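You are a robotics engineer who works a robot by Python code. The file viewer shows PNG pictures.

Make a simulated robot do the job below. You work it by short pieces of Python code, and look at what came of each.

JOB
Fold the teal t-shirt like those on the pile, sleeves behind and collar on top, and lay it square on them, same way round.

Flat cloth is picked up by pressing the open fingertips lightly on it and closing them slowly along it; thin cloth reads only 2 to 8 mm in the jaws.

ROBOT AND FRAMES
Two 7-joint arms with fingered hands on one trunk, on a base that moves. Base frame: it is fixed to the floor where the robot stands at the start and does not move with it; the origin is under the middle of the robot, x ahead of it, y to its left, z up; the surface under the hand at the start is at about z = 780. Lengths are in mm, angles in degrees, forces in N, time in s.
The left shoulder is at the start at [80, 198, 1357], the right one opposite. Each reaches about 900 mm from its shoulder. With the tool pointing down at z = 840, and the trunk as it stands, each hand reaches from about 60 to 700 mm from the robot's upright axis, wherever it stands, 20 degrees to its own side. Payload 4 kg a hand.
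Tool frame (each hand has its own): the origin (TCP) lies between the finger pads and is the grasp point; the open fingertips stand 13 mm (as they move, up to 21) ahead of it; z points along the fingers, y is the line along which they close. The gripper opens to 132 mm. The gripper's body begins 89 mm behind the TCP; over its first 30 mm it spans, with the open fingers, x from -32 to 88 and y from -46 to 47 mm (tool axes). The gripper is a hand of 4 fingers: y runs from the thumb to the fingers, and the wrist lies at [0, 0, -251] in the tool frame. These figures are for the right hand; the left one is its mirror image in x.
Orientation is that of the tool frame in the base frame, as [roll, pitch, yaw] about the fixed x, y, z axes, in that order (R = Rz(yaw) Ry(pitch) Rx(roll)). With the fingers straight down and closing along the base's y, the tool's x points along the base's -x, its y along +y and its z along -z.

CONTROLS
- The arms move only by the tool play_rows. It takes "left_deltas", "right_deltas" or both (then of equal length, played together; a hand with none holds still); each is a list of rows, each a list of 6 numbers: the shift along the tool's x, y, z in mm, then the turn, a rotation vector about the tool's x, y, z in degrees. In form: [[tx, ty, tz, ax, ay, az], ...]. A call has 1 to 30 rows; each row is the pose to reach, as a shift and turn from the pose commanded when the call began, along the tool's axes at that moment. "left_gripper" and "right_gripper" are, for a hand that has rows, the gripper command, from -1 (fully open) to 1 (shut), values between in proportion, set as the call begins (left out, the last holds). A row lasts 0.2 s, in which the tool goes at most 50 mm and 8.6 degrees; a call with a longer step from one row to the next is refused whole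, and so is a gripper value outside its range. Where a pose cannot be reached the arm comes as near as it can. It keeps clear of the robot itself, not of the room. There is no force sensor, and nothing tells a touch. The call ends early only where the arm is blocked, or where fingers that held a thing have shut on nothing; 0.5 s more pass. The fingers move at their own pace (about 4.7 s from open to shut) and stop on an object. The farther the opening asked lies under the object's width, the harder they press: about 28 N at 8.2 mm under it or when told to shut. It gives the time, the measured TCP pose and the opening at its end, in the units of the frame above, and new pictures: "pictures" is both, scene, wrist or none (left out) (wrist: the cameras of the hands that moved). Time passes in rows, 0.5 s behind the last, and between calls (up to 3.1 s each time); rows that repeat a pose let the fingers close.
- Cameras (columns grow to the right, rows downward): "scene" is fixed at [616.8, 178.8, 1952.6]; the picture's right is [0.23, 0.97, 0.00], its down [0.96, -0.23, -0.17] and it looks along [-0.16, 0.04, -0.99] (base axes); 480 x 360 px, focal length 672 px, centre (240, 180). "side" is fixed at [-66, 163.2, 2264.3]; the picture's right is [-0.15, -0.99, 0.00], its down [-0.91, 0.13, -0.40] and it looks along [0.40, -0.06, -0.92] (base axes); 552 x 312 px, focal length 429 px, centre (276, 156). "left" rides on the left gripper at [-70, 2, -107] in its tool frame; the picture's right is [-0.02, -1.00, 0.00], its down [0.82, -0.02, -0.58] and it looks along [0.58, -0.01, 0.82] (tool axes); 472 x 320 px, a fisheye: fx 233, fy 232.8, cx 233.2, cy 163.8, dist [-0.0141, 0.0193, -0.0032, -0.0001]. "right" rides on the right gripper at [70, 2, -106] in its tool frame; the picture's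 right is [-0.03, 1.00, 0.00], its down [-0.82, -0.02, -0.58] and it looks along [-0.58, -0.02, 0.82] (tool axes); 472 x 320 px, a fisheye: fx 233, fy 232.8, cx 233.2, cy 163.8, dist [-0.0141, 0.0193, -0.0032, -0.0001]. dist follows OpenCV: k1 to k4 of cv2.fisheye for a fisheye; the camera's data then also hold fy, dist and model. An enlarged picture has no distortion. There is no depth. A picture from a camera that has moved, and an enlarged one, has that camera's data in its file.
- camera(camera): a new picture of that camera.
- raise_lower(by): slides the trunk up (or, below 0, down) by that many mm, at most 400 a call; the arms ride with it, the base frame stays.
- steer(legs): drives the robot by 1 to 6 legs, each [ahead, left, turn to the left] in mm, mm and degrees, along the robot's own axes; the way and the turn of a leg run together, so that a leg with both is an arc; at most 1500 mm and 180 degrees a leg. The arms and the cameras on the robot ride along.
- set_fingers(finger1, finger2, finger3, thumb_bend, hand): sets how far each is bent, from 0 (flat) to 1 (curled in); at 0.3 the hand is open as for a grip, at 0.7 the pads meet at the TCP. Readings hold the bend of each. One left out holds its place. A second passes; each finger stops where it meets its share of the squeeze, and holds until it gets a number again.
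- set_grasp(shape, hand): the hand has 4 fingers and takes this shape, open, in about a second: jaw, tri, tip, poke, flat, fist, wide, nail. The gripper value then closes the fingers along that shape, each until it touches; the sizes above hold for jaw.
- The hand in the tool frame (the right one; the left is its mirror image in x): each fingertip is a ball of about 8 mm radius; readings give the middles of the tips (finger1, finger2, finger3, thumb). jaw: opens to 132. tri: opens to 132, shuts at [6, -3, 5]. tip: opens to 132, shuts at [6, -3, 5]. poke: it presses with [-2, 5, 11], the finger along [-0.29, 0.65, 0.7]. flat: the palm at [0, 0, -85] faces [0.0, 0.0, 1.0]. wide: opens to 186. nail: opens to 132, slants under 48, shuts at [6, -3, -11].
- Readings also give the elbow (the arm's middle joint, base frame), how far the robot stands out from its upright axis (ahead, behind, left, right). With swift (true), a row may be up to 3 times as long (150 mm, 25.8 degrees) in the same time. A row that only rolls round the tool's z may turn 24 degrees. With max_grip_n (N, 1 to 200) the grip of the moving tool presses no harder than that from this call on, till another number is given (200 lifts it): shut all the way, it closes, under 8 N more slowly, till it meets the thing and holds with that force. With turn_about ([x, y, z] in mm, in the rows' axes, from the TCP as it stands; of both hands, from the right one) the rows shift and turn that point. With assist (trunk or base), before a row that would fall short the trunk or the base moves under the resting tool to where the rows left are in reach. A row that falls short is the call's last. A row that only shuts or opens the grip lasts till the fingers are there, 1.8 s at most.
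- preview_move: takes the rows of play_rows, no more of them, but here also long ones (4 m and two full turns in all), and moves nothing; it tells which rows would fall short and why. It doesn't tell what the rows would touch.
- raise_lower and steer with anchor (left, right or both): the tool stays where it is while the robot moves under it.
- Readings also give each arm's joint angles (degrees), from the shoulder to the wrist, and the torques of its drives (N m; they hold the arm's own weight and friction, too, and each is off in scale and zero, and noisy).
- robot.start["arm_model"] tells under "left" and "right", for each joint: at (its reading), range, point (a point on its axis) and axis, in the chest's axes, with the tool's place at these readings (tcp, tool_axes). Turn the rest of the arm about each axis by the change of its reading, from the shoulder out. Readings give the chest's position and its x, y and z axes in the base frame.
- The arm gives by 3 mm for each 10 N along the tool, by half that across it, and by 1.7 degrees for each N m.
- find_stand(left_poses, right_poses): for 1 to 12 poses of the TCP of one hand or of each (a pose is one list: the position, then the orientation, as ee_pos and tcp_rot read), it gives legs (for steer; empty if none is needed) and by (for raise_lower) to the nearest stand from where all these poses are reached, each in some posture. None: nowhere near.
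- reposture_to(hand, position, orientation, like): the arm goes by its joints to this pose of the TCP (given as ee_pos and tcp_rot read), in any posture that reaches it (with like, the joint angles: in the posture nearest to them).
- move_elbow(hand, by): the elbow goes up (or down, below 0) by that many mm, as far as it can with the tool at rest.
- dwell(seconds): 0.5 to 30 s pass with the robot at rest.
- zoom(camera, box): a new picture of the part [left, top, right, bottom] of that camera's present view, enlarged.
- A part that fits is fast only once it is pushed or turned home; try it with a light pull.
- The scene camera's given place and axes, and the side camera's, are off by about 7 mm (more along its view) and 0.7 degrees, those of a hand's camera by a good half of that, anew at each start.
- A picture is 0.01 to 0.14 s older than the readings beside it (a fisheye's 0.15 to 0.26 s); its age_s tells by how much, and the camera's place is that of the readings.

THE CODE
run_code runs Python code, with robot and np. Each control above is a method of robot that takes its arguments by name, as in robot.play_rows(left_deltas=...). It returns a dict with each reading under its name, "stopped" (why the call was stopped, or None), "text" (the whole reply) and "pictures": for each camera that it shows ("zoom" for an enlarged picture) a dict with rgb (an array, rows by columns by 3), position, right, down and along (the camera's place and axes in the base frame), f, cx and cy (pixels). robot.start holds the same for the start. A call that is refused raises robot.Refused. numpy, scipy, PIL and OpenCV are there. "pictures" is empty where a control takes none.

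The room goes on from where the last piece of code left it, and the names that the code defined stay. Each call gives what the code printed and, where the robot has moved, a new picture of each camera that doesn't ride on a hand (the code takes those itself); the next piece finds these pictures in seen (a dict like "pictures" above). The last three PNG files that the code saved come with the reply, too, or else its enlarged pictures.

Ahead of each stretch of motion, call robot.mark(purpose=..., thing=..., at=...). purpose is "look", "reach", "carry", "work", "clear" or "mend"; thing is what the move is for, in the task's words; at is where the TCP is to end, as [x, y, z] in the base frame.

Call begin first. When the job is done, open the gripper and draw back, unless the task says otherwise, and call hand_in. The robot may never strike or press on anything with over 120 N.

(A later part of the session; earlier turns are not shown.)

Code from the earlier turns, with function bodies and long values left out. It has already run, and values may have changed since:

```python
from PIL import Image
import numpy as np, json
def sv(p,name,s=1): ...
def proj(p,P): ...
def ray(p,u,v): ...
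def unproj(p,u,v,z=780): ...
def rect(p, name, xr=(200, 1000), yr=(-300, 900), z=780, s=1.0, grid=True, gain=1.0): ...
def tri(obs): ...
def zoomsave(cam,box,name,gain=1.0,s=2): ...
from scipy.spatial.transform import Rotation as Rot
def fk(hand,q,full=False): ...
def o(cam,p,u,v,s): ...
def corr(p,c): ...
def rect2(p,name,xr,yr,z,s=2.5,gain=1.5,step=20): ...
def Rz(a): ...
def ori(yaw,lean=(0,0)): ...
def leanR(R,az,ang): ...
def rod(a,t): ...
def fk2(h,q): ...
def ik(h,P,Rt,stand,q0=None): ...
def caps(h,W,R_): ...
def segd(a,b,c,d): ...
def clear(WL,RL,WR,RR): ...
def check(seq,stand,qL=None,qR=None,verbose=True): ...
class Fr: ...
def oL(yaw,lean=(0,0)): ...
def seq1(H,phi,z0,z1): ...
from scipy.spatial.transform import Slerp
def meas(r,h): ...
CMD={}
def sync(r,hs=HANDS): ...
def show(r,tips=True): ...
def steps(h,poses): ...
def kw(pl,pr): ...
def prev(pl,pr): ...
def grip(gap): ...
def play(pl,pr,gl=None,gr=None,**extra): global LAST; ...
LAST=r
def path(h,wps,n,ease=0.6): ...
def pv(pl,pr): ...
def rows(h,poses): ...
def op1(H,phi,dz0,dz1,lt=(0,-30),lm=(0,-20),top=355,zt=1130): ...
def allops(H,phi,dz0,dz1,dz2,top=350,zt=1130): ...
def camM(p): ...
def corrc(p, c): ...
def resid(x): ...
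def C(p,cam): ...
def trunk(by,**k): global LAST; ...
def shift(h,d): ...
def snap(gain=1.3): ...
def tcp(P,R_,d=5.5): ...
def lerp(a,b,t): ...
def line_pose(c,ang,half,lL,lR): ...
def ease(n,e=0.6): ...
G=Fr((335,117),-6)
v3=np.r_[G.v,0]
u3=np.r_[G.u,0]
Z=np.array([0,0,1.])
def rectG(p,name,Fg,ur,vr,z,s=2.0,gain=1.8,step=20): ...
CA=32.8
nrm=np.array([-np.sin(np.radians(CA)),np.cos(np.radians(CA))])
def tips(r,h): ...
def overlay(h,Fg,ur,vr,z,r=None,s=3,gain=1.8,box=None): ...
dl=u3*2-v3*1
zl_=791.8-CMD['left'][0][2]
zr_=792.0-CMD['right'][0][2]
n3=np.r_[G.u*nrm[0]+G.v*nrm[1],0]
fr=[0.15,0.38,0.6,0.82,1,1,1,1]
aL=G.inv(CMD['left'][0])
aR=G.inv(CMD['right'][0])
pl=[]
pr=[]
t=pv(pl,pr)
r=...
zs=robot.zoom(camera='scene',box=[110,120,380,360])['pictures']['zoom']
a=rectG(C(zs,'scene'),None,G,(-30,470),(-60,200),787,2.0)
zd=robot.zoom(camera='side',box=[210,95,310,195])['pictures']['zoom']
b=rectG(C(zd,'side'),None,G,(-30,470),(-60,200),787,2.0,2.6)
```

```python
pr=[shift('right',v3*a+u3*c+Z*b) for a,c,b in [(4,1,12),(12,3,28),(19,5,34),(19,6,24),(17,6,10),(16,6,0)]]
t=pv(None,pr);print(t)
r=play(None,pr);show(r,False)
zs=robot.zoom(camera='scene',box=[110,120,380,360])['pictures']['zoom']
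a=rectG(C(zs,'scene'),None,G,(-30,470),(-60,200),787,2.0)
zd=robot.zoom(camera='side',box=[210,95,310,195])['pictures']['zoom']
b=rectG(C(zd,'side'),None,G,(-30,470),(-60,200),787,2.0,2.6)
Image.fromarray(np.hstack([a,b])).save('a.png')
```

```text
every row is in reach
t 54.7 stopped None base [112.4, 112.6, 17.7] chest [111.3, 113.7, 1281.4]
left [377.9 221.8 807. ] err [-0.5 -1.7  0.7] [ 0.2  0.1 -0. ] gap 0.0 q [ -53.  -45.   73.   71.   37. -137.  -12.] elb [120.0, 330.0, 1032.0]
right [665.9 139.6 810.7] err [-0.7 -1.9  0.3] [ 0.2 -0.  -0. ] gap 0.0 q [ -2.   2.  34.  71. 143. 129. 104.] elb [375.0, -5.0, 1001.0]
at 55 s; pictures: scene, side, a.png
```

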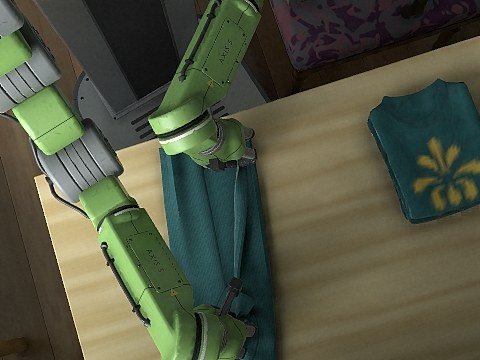

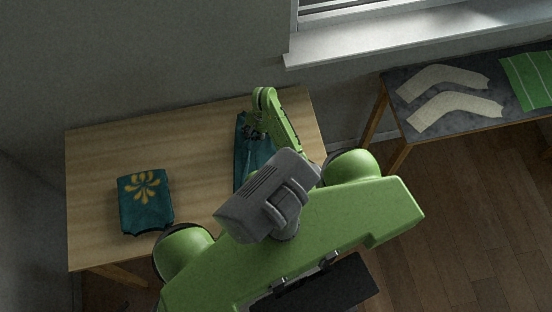

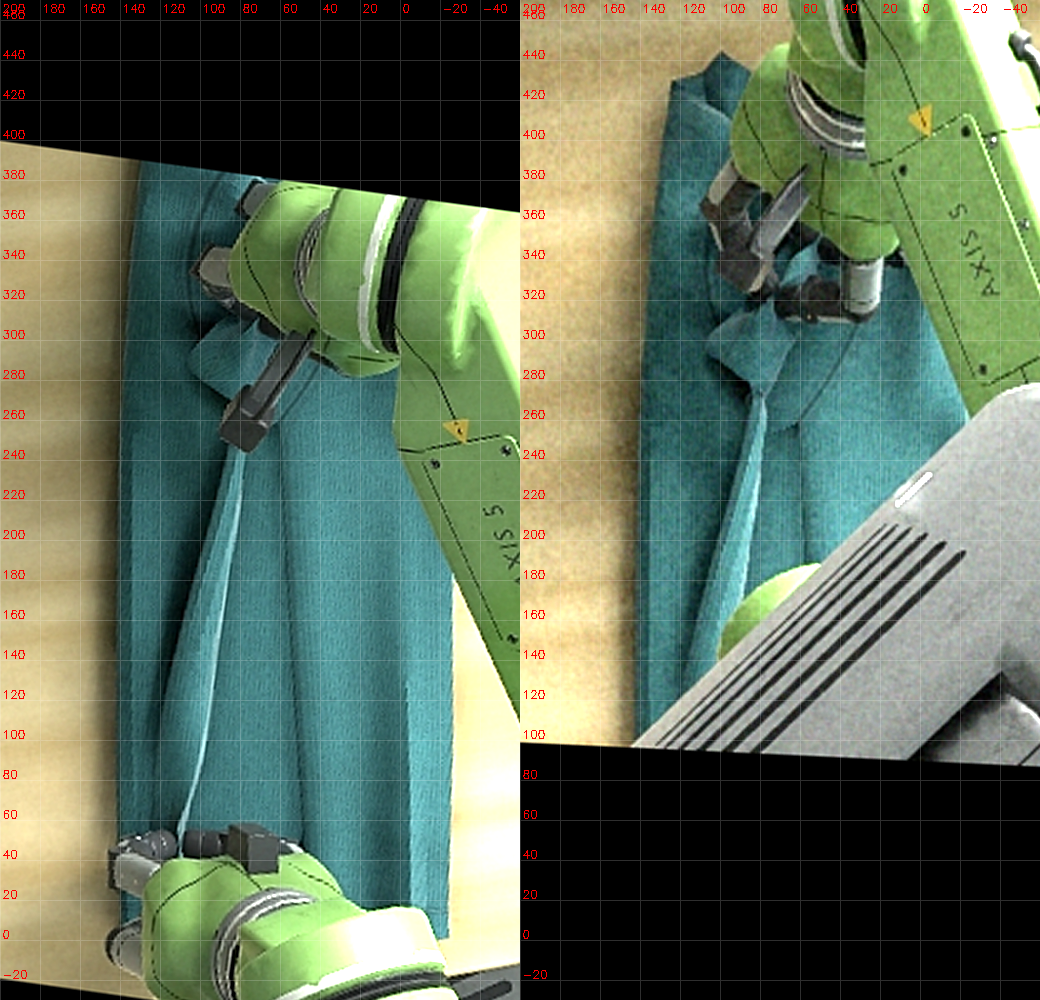

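```python
robot.mark(purpose='clear',thing='teal t-shirt, second side fold',at=[float(x) for x in G(327,60,820)])
pl=path('left',[(G(32,111,808),oL(G.a))],6)+[(G(32,111,808),oL(G.a))]*4
pr=path('right',[(G(327,59,815),ori(G.a-CA))],6)+[(G(327,59,815),ori(G.a-CA))]*4
r=play(pl,pr,grip(56),grip(56));show(r)
def look2(box=[110,120,380,360],box2=[210,95,310,195],ur=(-30,470),vr=(-60,200),z=787):
    zs=robot.zoom(camera='scene',box=box)['pictures']['zoom']
    a=rectG(C(zs,'scene'),None,G,ur,vr,z,2.0)
    zd=robot.zoom(camera='side',box=box2)['pictures']['zoom']
    b=rectG(C(zd,'side'),None,G,ur,vr,z,2.0,2.6)
    Image.fromarray(np.hstack([a,b])).save('c.png')
W=snap(1.7);look2()
```

```text
t 56.9 stopped None base [112.4, 112.6, 17.7] chest [111.2, 114.0, 1281.4]
left [377.7 223.3 808.8] err [-0.7 -0.7  0.8] [ 0.4  0.1 -0.1] gap 57.4 q [ -40.  -50.   71.   81.   46. -129.  -28.] elb [94.0, 339.0, 1030.0]
   tips y [ 36.7  35.8 -37.  -36.6] z [4.7 4.7 4.7 5.8] bottom z [795.9 795.8 796.3 795.3] tq [-1.93, 4.48, 8.25, 4.9, 0.05, 0.14, 0.21]
right [665.3 139.6 815.2] err [-1.1 -1.9  0.2] [-0.   0.1  0. ] gap 56.3 q [ -7.   5.  39.  63. 130. 135. 103.] elb [388.0, 14.0, 1017.0]
   tips y [ 36.2  36.2 -36.7 -36. ] z [5.  4.9 4.7 5.2] bottom z [802.2 802.2 802.5 802.1] tq [-2.2, 12.37, 13.04, 7.83, -0.18, 0.2, 0.15]
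at 57 s; pictures: scene, side, a.png, b.png, c.png
```

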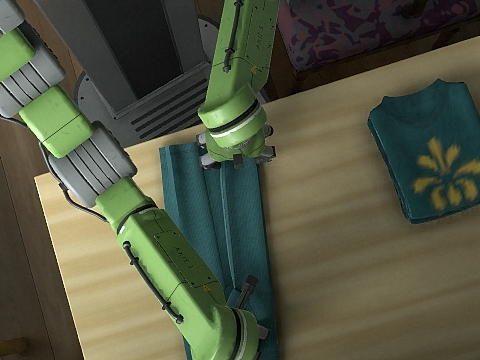

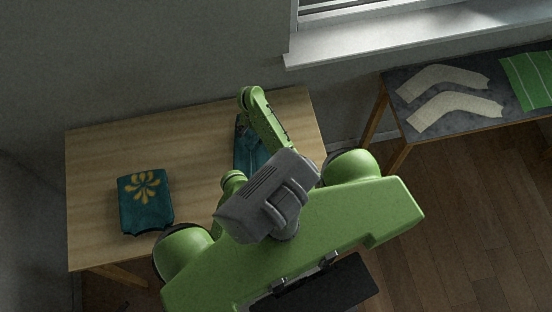

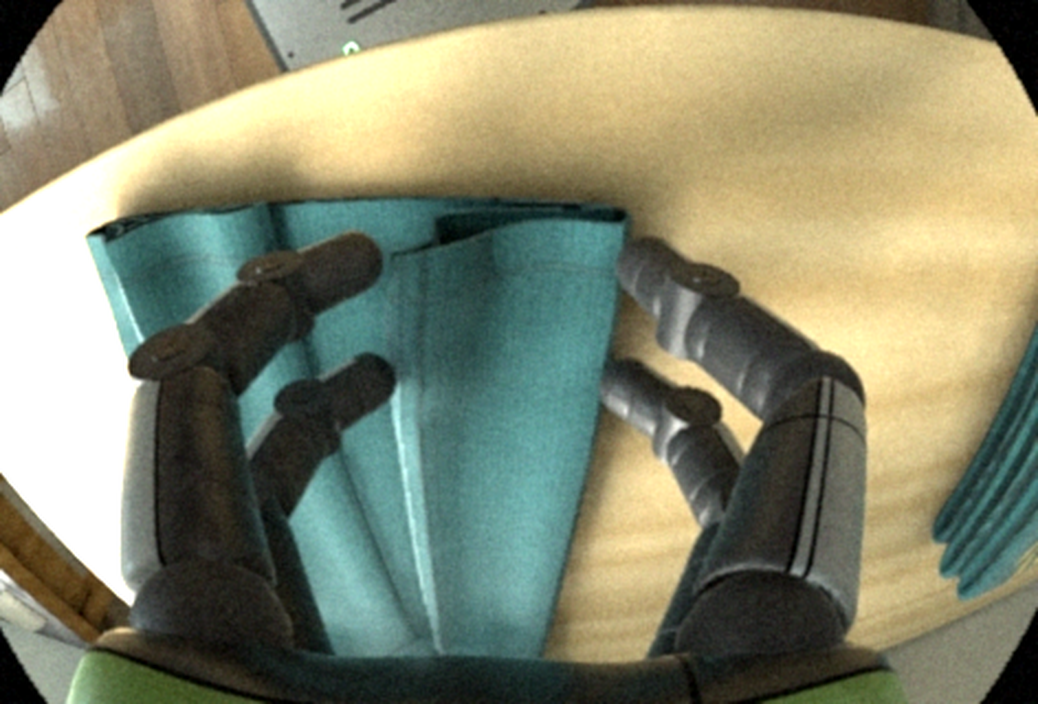

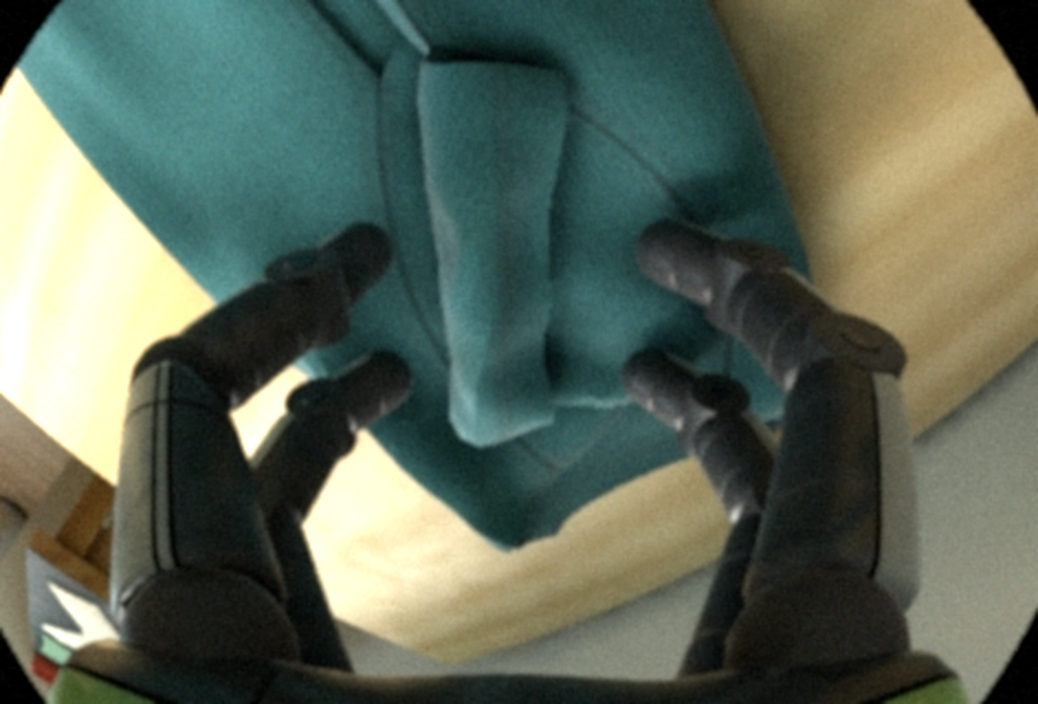

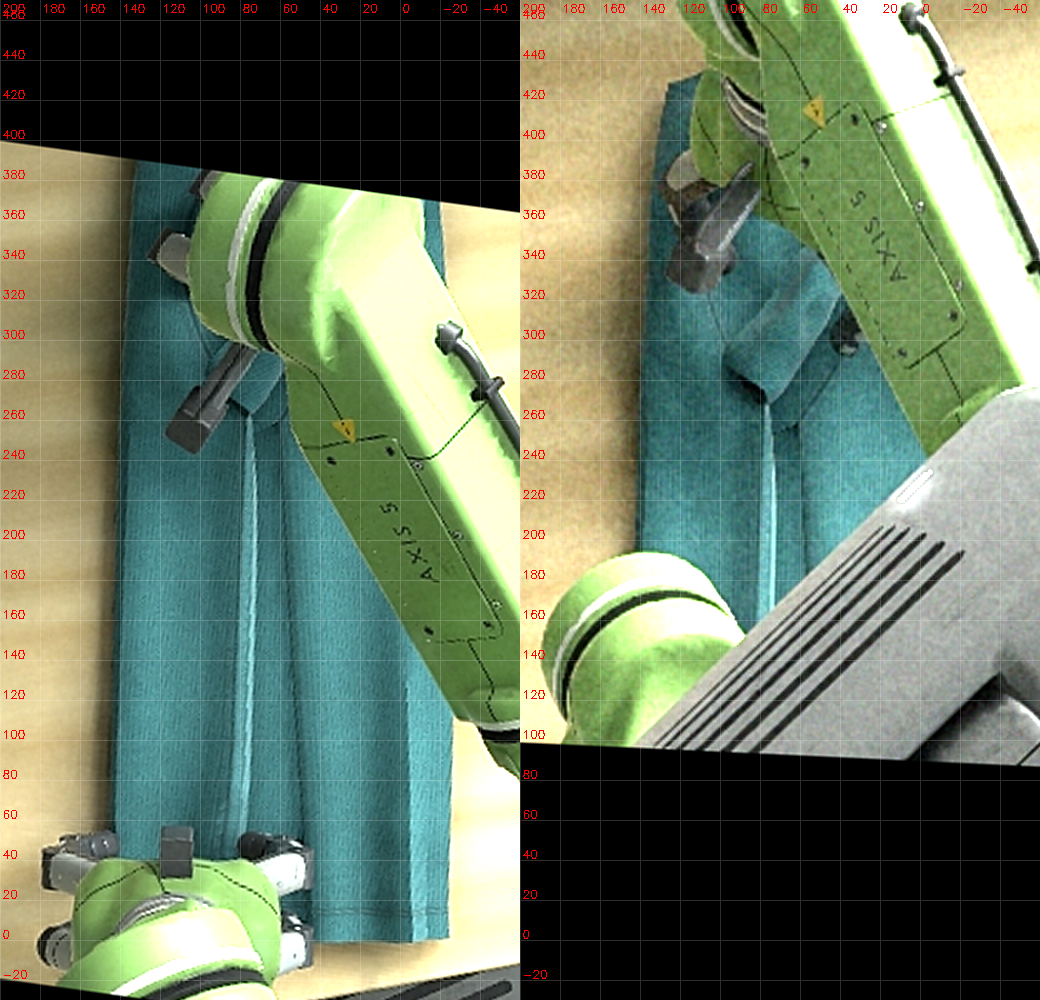

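```python
zd=robot.zoom(camera='side',box=[230,115,290,175])['pictures']['zoom']
zr=robot.zoom(camera='right',box=[150,0,330,220])['pictures']['zoom']
sv(dict(rgb=np.clip(zr['rgb']*2.6,0,255)),'a.png',2)
def RL3(lu=0,lv=3): return leanR(leanR(oL(G.a-90),G.a+90,lv),G.a,lu)
def RR3(lu=0,lv=3): return leanR(leanR(ori(G.a+90),G.a-90,lv),G.a,lu)
def short(t): return t.replace('another posture of the arm reaches the last pose; with assist the robot looks for a place from which the rows are in reach','')
for dz in (0,-40,-80,-120):
    a=Z*dz
    Ls=[(G(25,124,840)+a,oL(G.a-45)),(G(25,124,795)+a,RL3()),(G(70,124,880)+a,RL3()),(G(130,124,935)+a,RL3()),(G(215,124,955)+a,RL3()),(G(320,124,910)+a,RL3()),(G(387,124,815)+a,RL3(-10))]
    Rs=[(G(170,0,860)+a,ori(G.a+25)),(G(25,-2,795)+a,RR3()),(G(70,-2,880)+a,RR3()),(G(130,-2,935)+a,RR3()),(G(215,-2,955)+a,RR3()),(G(320,-2,910)+a,RR3()),(G(387,-2,815)+a,RR3())]
    print(dz,short(pv(Ls,Rs)))
```

```text
0 right hand would fall short: row 5 (row 5: joint 3, 6 at its end (1 is at the shoulder); short by 11.0 mm and 0.0 degrees; )
-40 every row is in reach
-80 every row is in reach
-120 left hand would fall short: row 7 (row 7: the arm is stretched; short by 30.0 mm and 2.0 degrees; the last pose is in reach with the trunk moved by -50.0 mm; with assist the robot looks for a place from which the rows are in reach)
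at 57 s; pictures: scene, side, a.png
```

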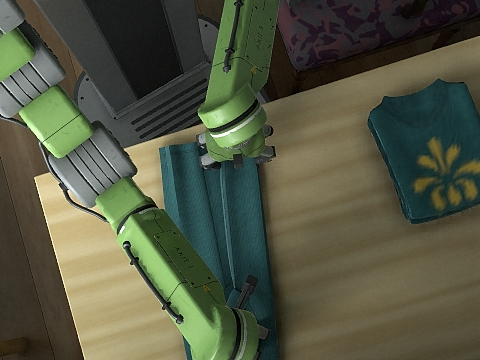

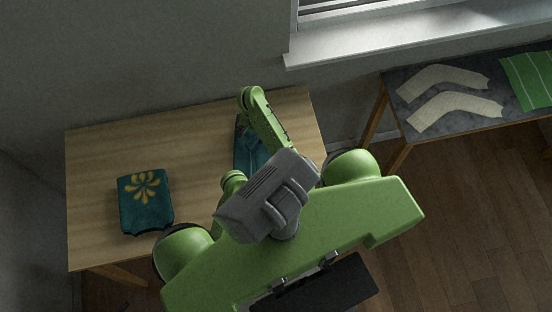

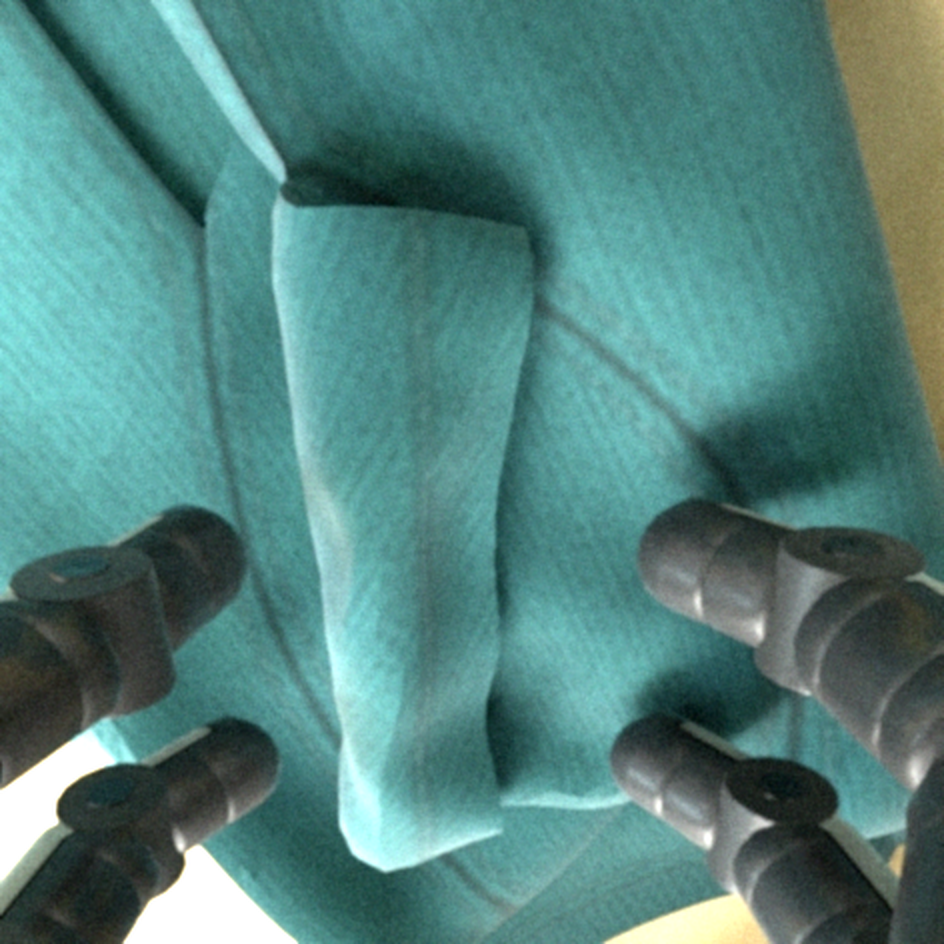

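```python
robot.mark(purpose='work',thing='teal t-shirt: smooth the sleeve cuff flat',at=[float(x) for x in G(287,-3,850)])
P0,R0=CMD['right'];yv=R0[:,1].copy()
Rs=leanR(R0,np.degrees(np.arctan2(yv[1],yv[0])),9)
seqd=[(0,0,.5),(3,-1.5,1),(12,-1.5,1),(24,-1.5,1),(37,-1,1),(50,0,1),(62,1,1),(73,5,1),(78,18,.6),(80,35,.2)]
pr=[(P0-yv*d+Z*h,Slerp([0,1],Rot.from_matrix([R0,Rs]))(k).as_matrix()) for d,h,k in seqd]
pl=path('left',[(G(32,112,835),oL(G.a-8),0.3),(G(30,122,845),oL(G.a-50),1)],10,0.3)
t=pv(pl,pr);print(t,steps('left',pl),steps('right',pr))
if 'short' not in t:
    r=play(pl,pr);show(r,False);W=snap(1.8);look2()
```

```text
every row is in reach (np.float64(9.7), np.float64(7.0)) (np.float64(17.1), np.float64(4.5))
t 59.4 stopped None base [112.4, 112.6, 17.7] chest [110.5, 113.6, 1282.7]
left [376.7 233.4 846.2] err [-0.9 -1.8  1.2] [-0.2 -0.   0.1] gap 57.4 q [ -38.  -48.   68.   90.   56. -143.  -70.] elb [96.0, 337.0, 1025.0]
right [615.6  77.1 850.7] err [-0.6 -2.   0.7] [ 0.  -0.1  0. ] gap 56.3 q [ -2. -15.  58.  68. 118. 149.  87.] elb [340.0, -17.0, 1023.0]
at 59 s; pictures: scene, side, a.png, b.png, c.png
```

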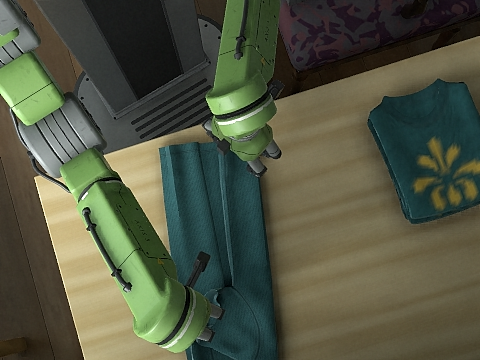

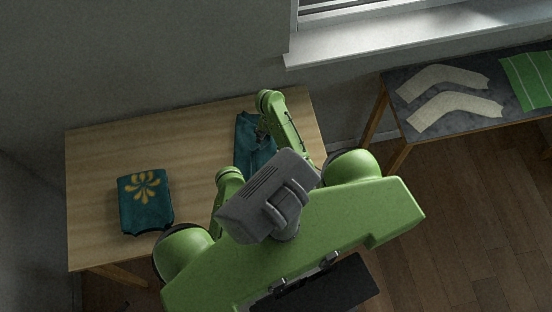

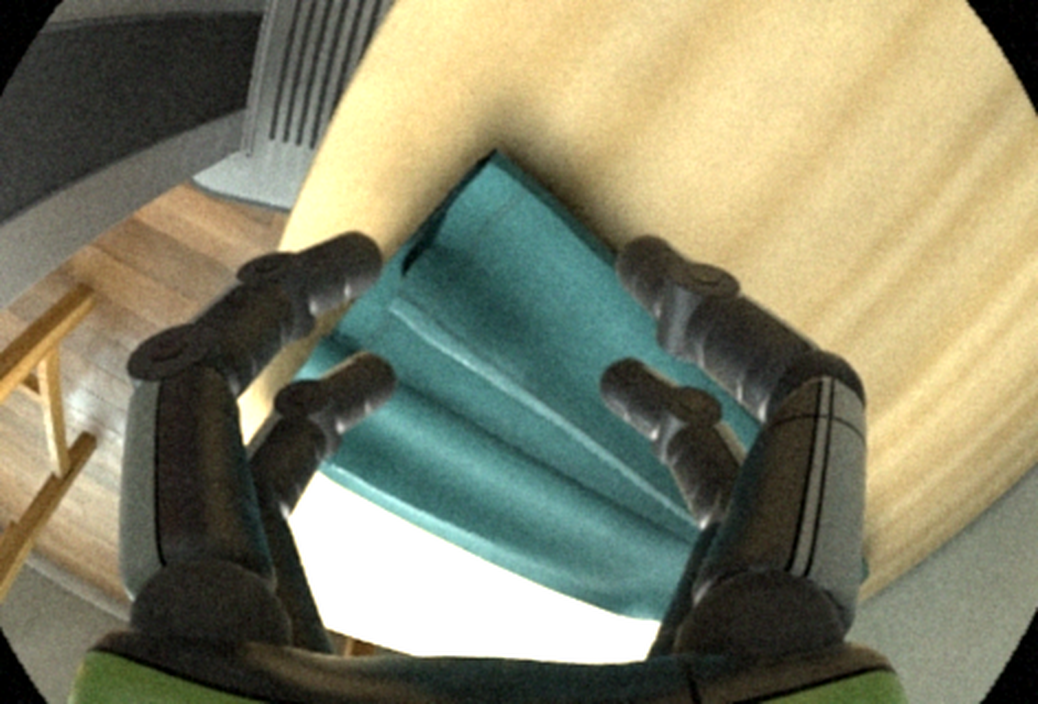

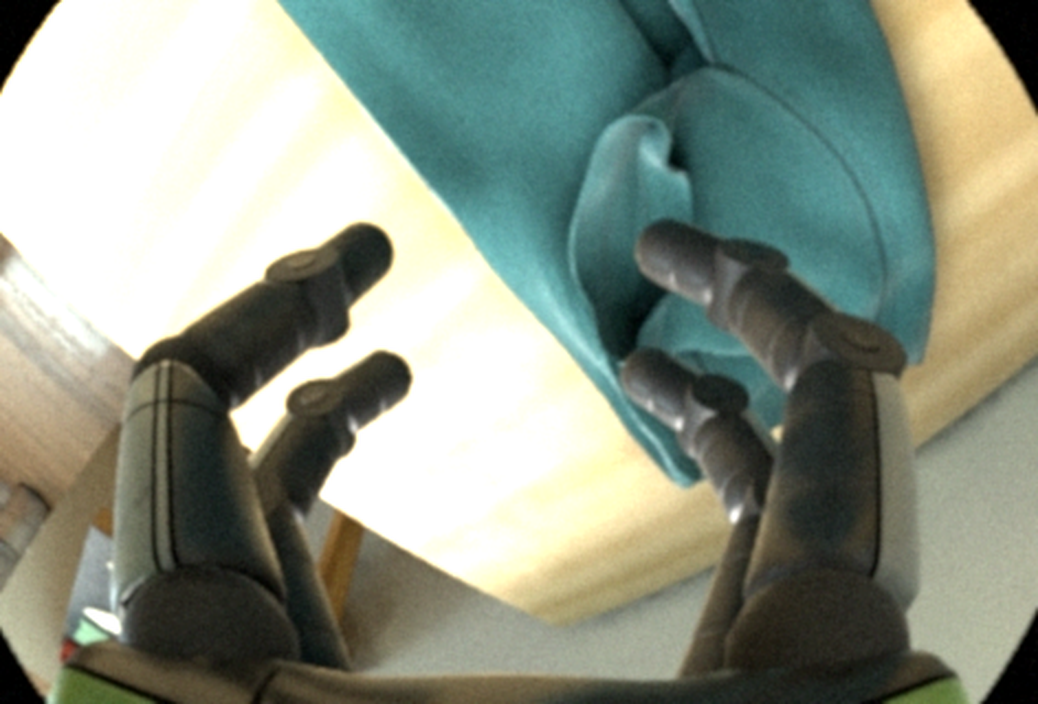

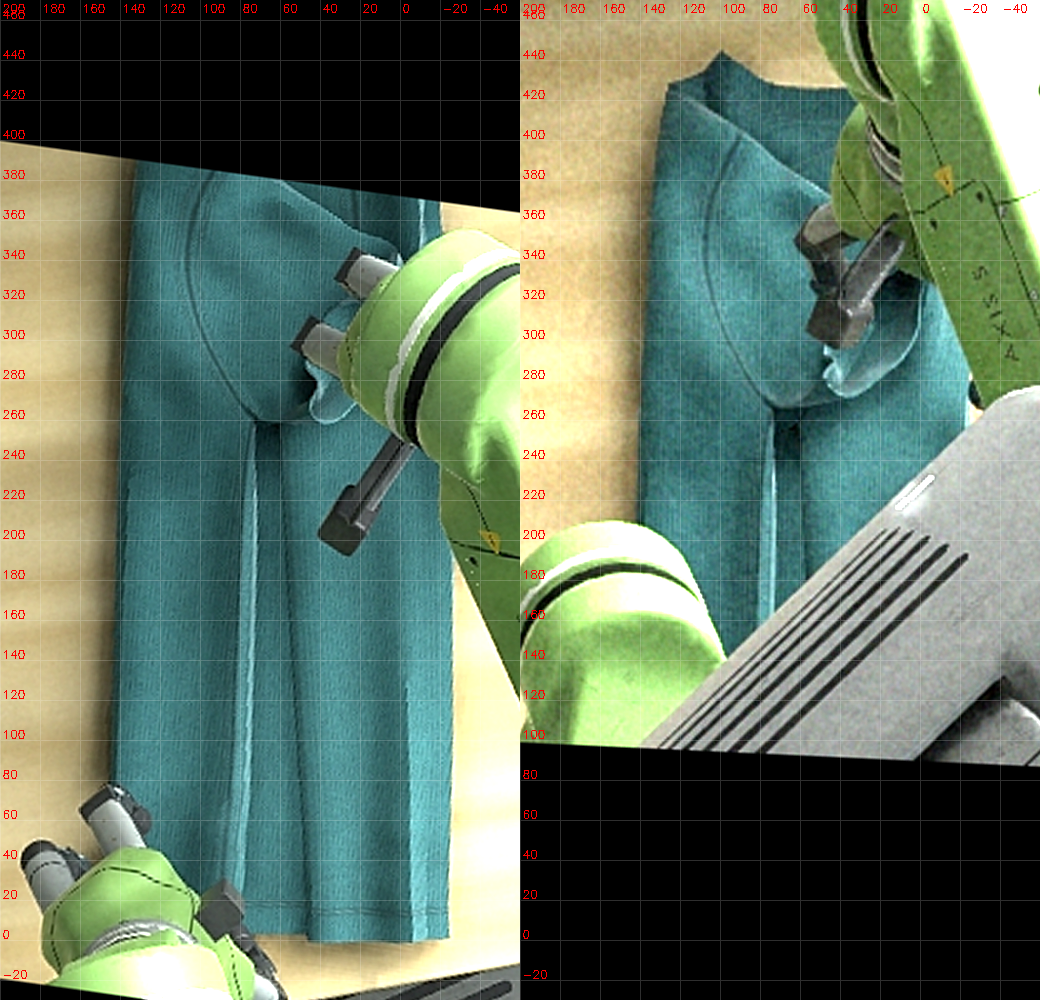

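```python
zr=zoomsave('right',[230,20,380,230],'a.png',2.4,2.2)
zl=zoomsave('left',[230,220,400,310],'b.png',1.6,2.2)
zd=zoomsave('side',[235,120,285,160],'c.png',3,2)
print([G.inv(T).round() for T in tips(LAST,'right')],tips(LAST,'right')[:,2])
```

```text
[array([287.,  30.]), array([318.,  10.]), array([279., -51.]), array([248., -31.])] [844.59652694 844.75948912 847.12241576 846.53851483]
at 59 s; pictures: a.png, b.png, c.png
```

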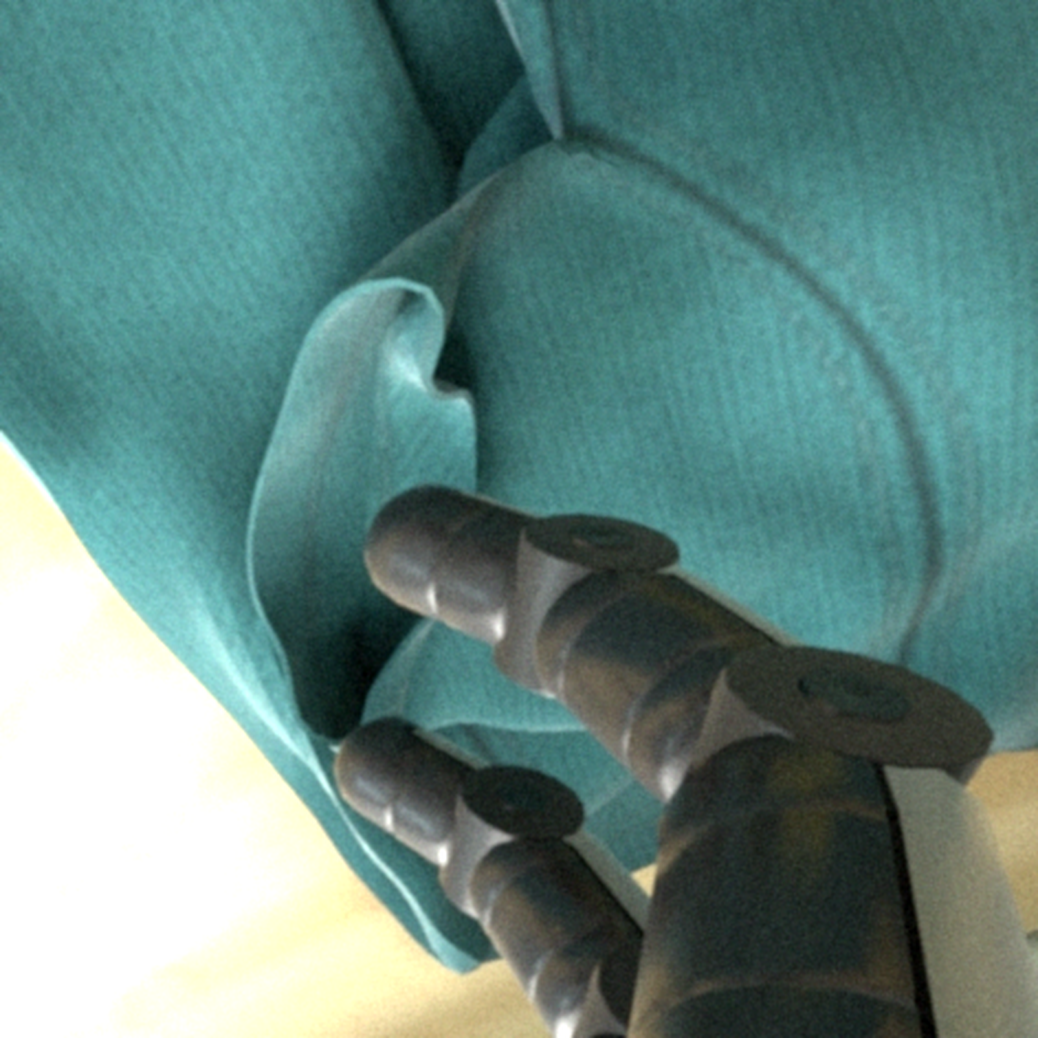

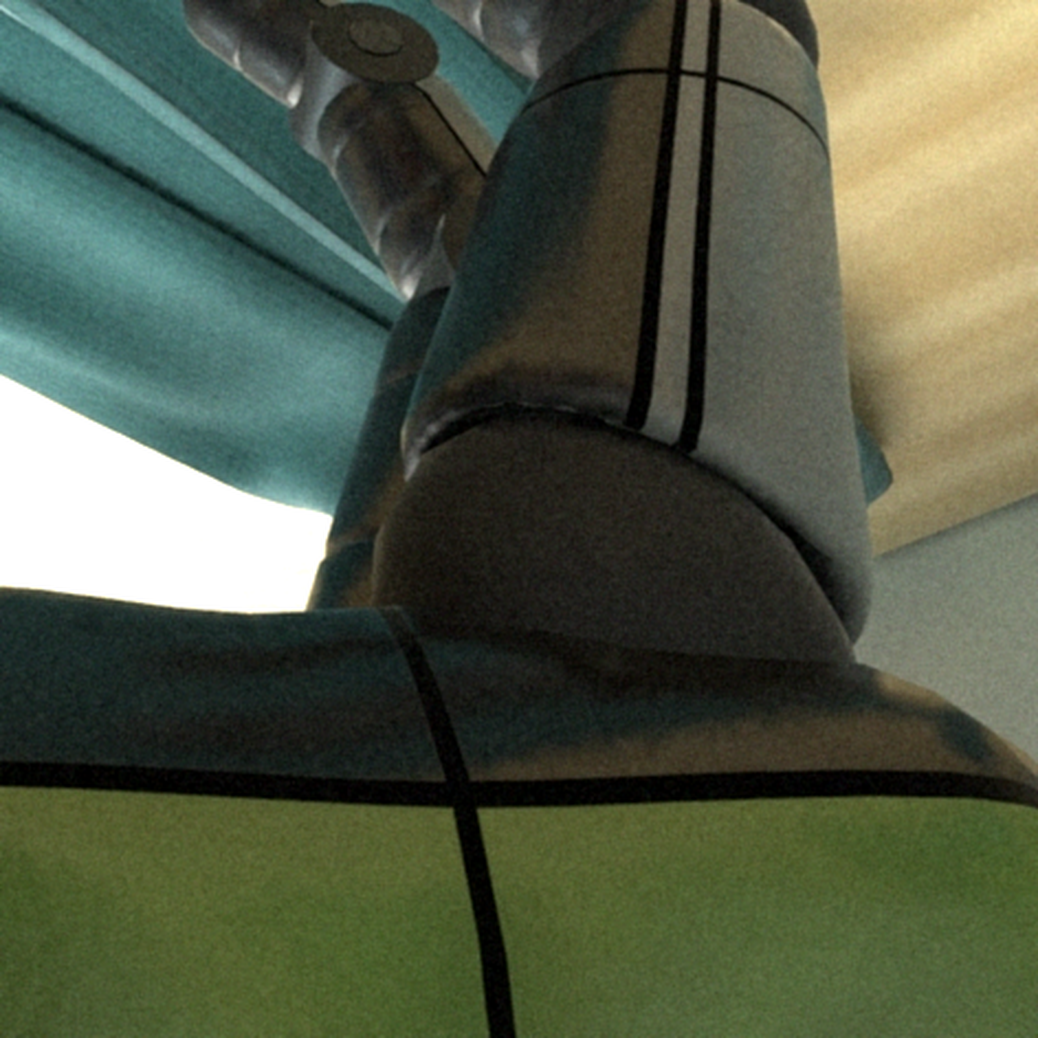

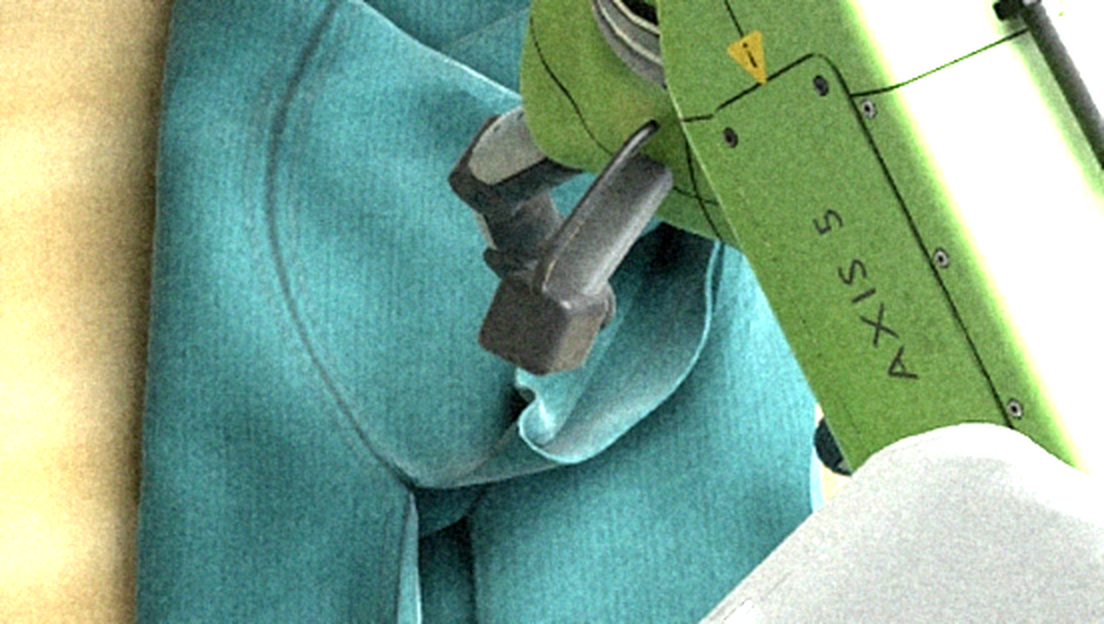

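```python
for n,a,b in [('armpit',(561,140),(414,486)),('corner',(425,287),(524,440)),('notch',(438,385),(534,395)),('lip',(470,398),(515,378))]:
    P,e=tri([(C(zr,'right'),a[0]/2.2,a[1]/2.2),(C(zd,'side'),b[0]/2,b[1]/2)]);print(n,G.inv(P).round(),P[2],e)
zs=zoomsave('scene',[190,265,260,335],'a.png',2.5,2.2)
```

```text
armpit [264.  73.] 795.1 [0.1 0.1]
corner [266.  46.] 814.7 [0. 0.]
notch [284.  44.] 800.2 [0. 0.]
lip [291.  48.] 794.7 [0.2 0.2]
at 59 s; pictures: a.png
```

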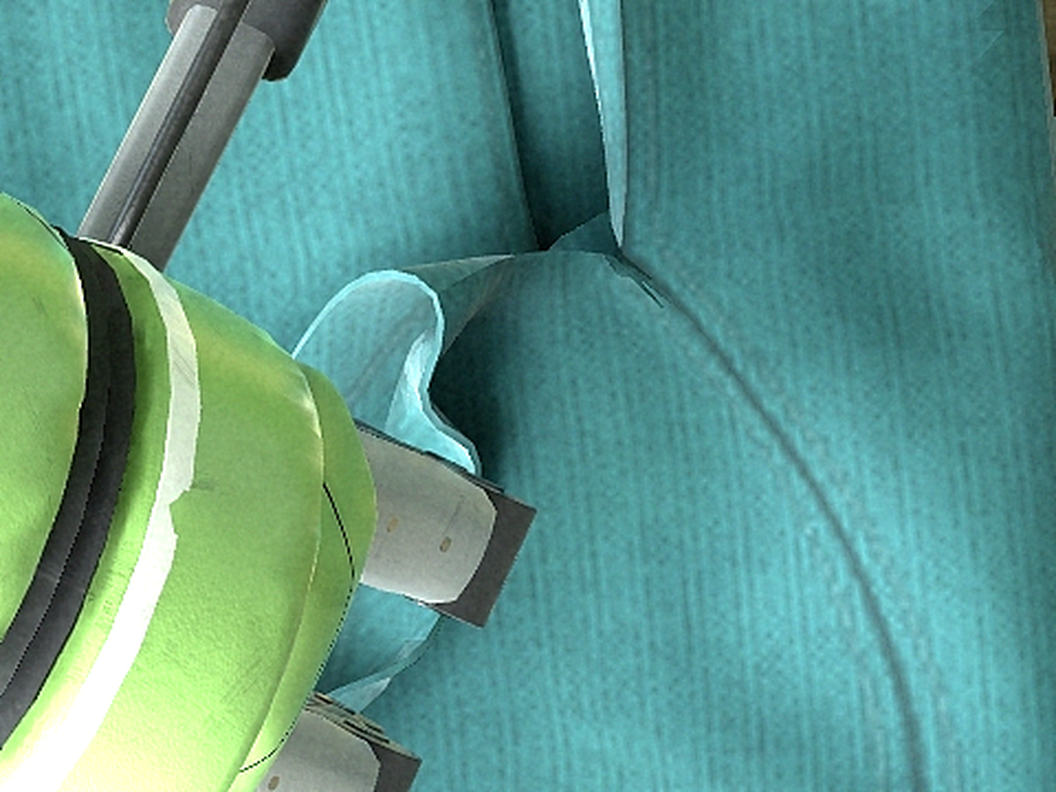

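```python
Rs=leanR(ori(G.a-CA),G.a-CA+90,9)
st=np.array([282.5,27.5]);dd=np.array([-0.54,-0.84])
pr=[(G(283,2,850),CMD['right'][1]),(G(283,20,842),Rs),(G(*st,825),Rs),(G(*st,812.5),Rs)]+[(G(*(st+dd*d),z),Rs) for d,z in [(8,812),(20,811.5),(33,811),(45,811),(54,812),(58,825),(60,845)]]
save=CMD['right'];CMD['right']=pr[-1]
pr2=path('right',[(G(130,-22,865),ori(G.a+25),0.5),(G(27,-2,830),RR3(),1)],19,0.25);CMD['right']=save
pr=pr+pr2
pl=[CMD['left']]*14+path('left',[(G(27,124,830),RL3())],12)+[(G(27,124,830),RL3())]*4
t=pv(pl,pr);print(t,steps('left',pl),steps('right',pr))
if 'short' not in t:
    robot.mark(purpose='work',thing='teal t-shirt: smooth the sleeve cuff flat',at=[float(x) for x in pr[10][0]])
    r=play(None,pr[:11]);show(r,False)
    zr=zoomsave('right',[230,20,400,230],'a.png',2.4,2.2);zs=zoomsave('scene',[180,255,270,345],'b.png',2.5,2.2)
```

```text
every row is in reach (np.float64(1.7), np.float64(4.5)) (np.float64(20.1), np.float64(7.8))
t 62.1 stopped None base [112.4, 112.6, 17.7] chest [110.7, 113.8, 1282.7]
left [376.7 233.9 845.7] err [-0.9 -1.3  0.7] [-0.2  0.1  0.2] gap 57.4 q [ -38.  -48.   68.   90.   56. -143.  -70.] elb [96.0, 337.0, 1024.0]
right [580.5  66.2 845.5] err [-0.8 -1.9  0.5] [ 0.3  0.  -0.1] gap 56.3 q [ -4. -20.  66.  63. 108. 157.  82.] elb [325.0, -18.0, 1032.0]
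at 62 s; pictures: scene, side, a.png, b.png
```

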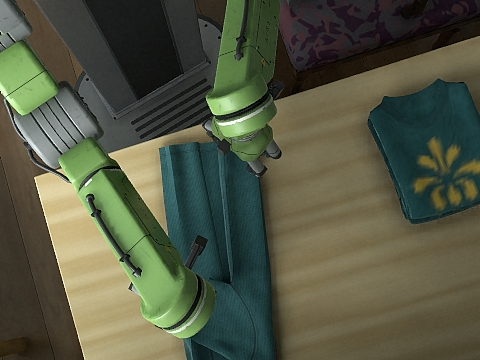

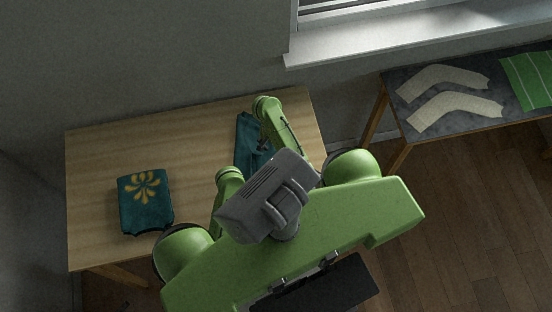

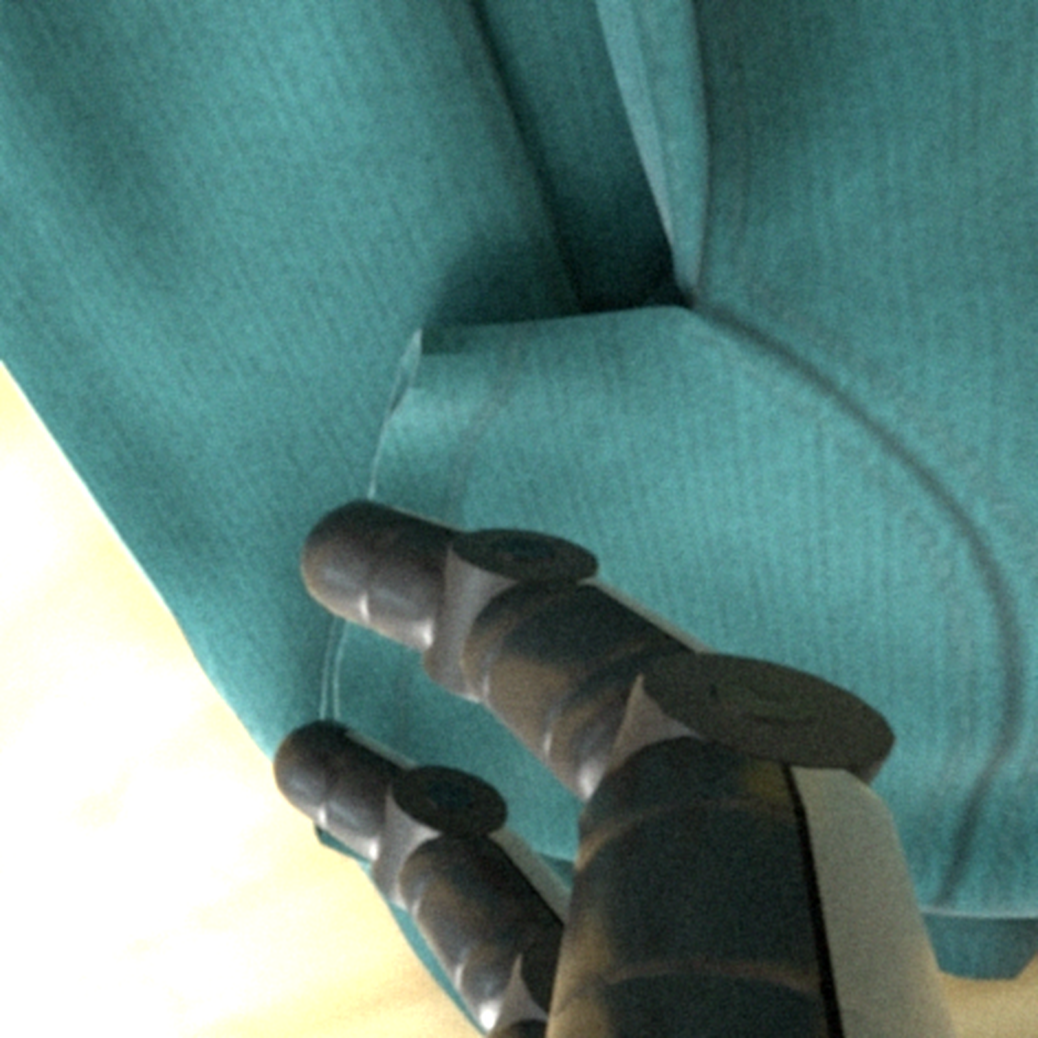

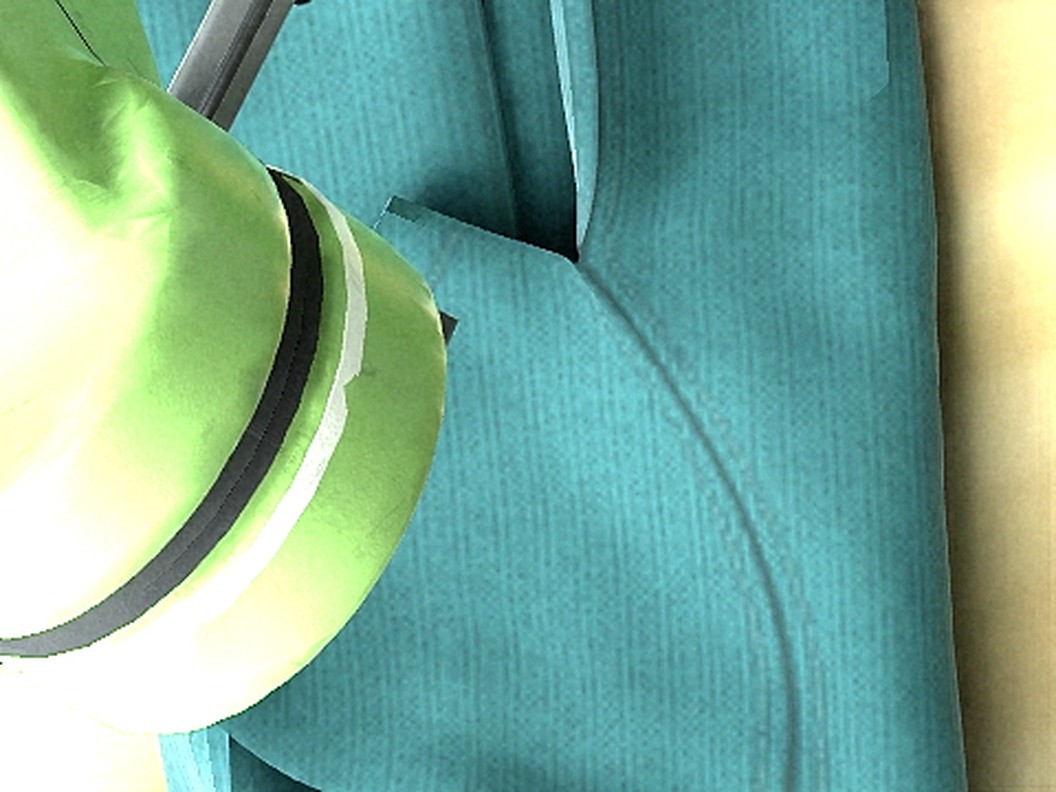

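```python
pr=pr2;pl=path('left',[(G(27,124,830),RL3())],12)+[(G(27,124,830),RL3())]*7
t=pv(pl,pr);print(t,steps('left',pl),steps('right',pr))
if 'short' not in t:
    robot.mark(purpose='reach',thing='teal t-shirt, hem corners',at=[float(x) for x in G(27,-2,795)])
    r=play(pl,pr,grip(29),grip(29));show(r)
    look2()
    a=overlay('left',G,(-40,120),(40,200),786);b=overlay('right',G,(-40,120),(-70,90),786,gain=2.2)
    Image.fromarray(np.hstack([a,b])).save('b.png')
```

```text
every row is in reach (np.float64(1.7), np.float64(4.5)) (np.float64(13.7), np.float64(7.8))
t 66.2 stopped None base [112.4, 112.6, 17.7] chest [109.8, 113.2, 1276.5]
left [373.9 235.9 830.6] err [-0.9 -1.6  0.6] [ 0.1 -0.   0.1] gap 28.3 q [ -35.  -43.   58.   97.   61. -145. -110.] elb [92.0, 336.0, 1001.0]
   tips y [ 22.1  22.8 -21.6 -22.2] z [5.2 5.2 4.6 5.1] bottom z [816.5 818.3 818.9 816.6] tq [-1.76, 3.79, 7.43, 5.08, 0.08, 0.23, 0.19]
right [359.8 110.7 830.3] err [-1.8 -1.5  0.3] [ 0.1 -0.  -0. ] gap 29.0 q [-35. -64.  62. 107. 135. 130.  13.] elb [175.0, -144.0, 1033.0]
   tips y [ 21.9  22.7 -21.7 -23.1] z [5.2 4.8 5.  5.2] bottom z [816.1 818.5 818.3 816.1] tq [-1.43, -0.24, 8.89, 7.9, -0.26, 0.2, 0.04]
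at 66 s; pictures: scene, side, c.png, b.png
```

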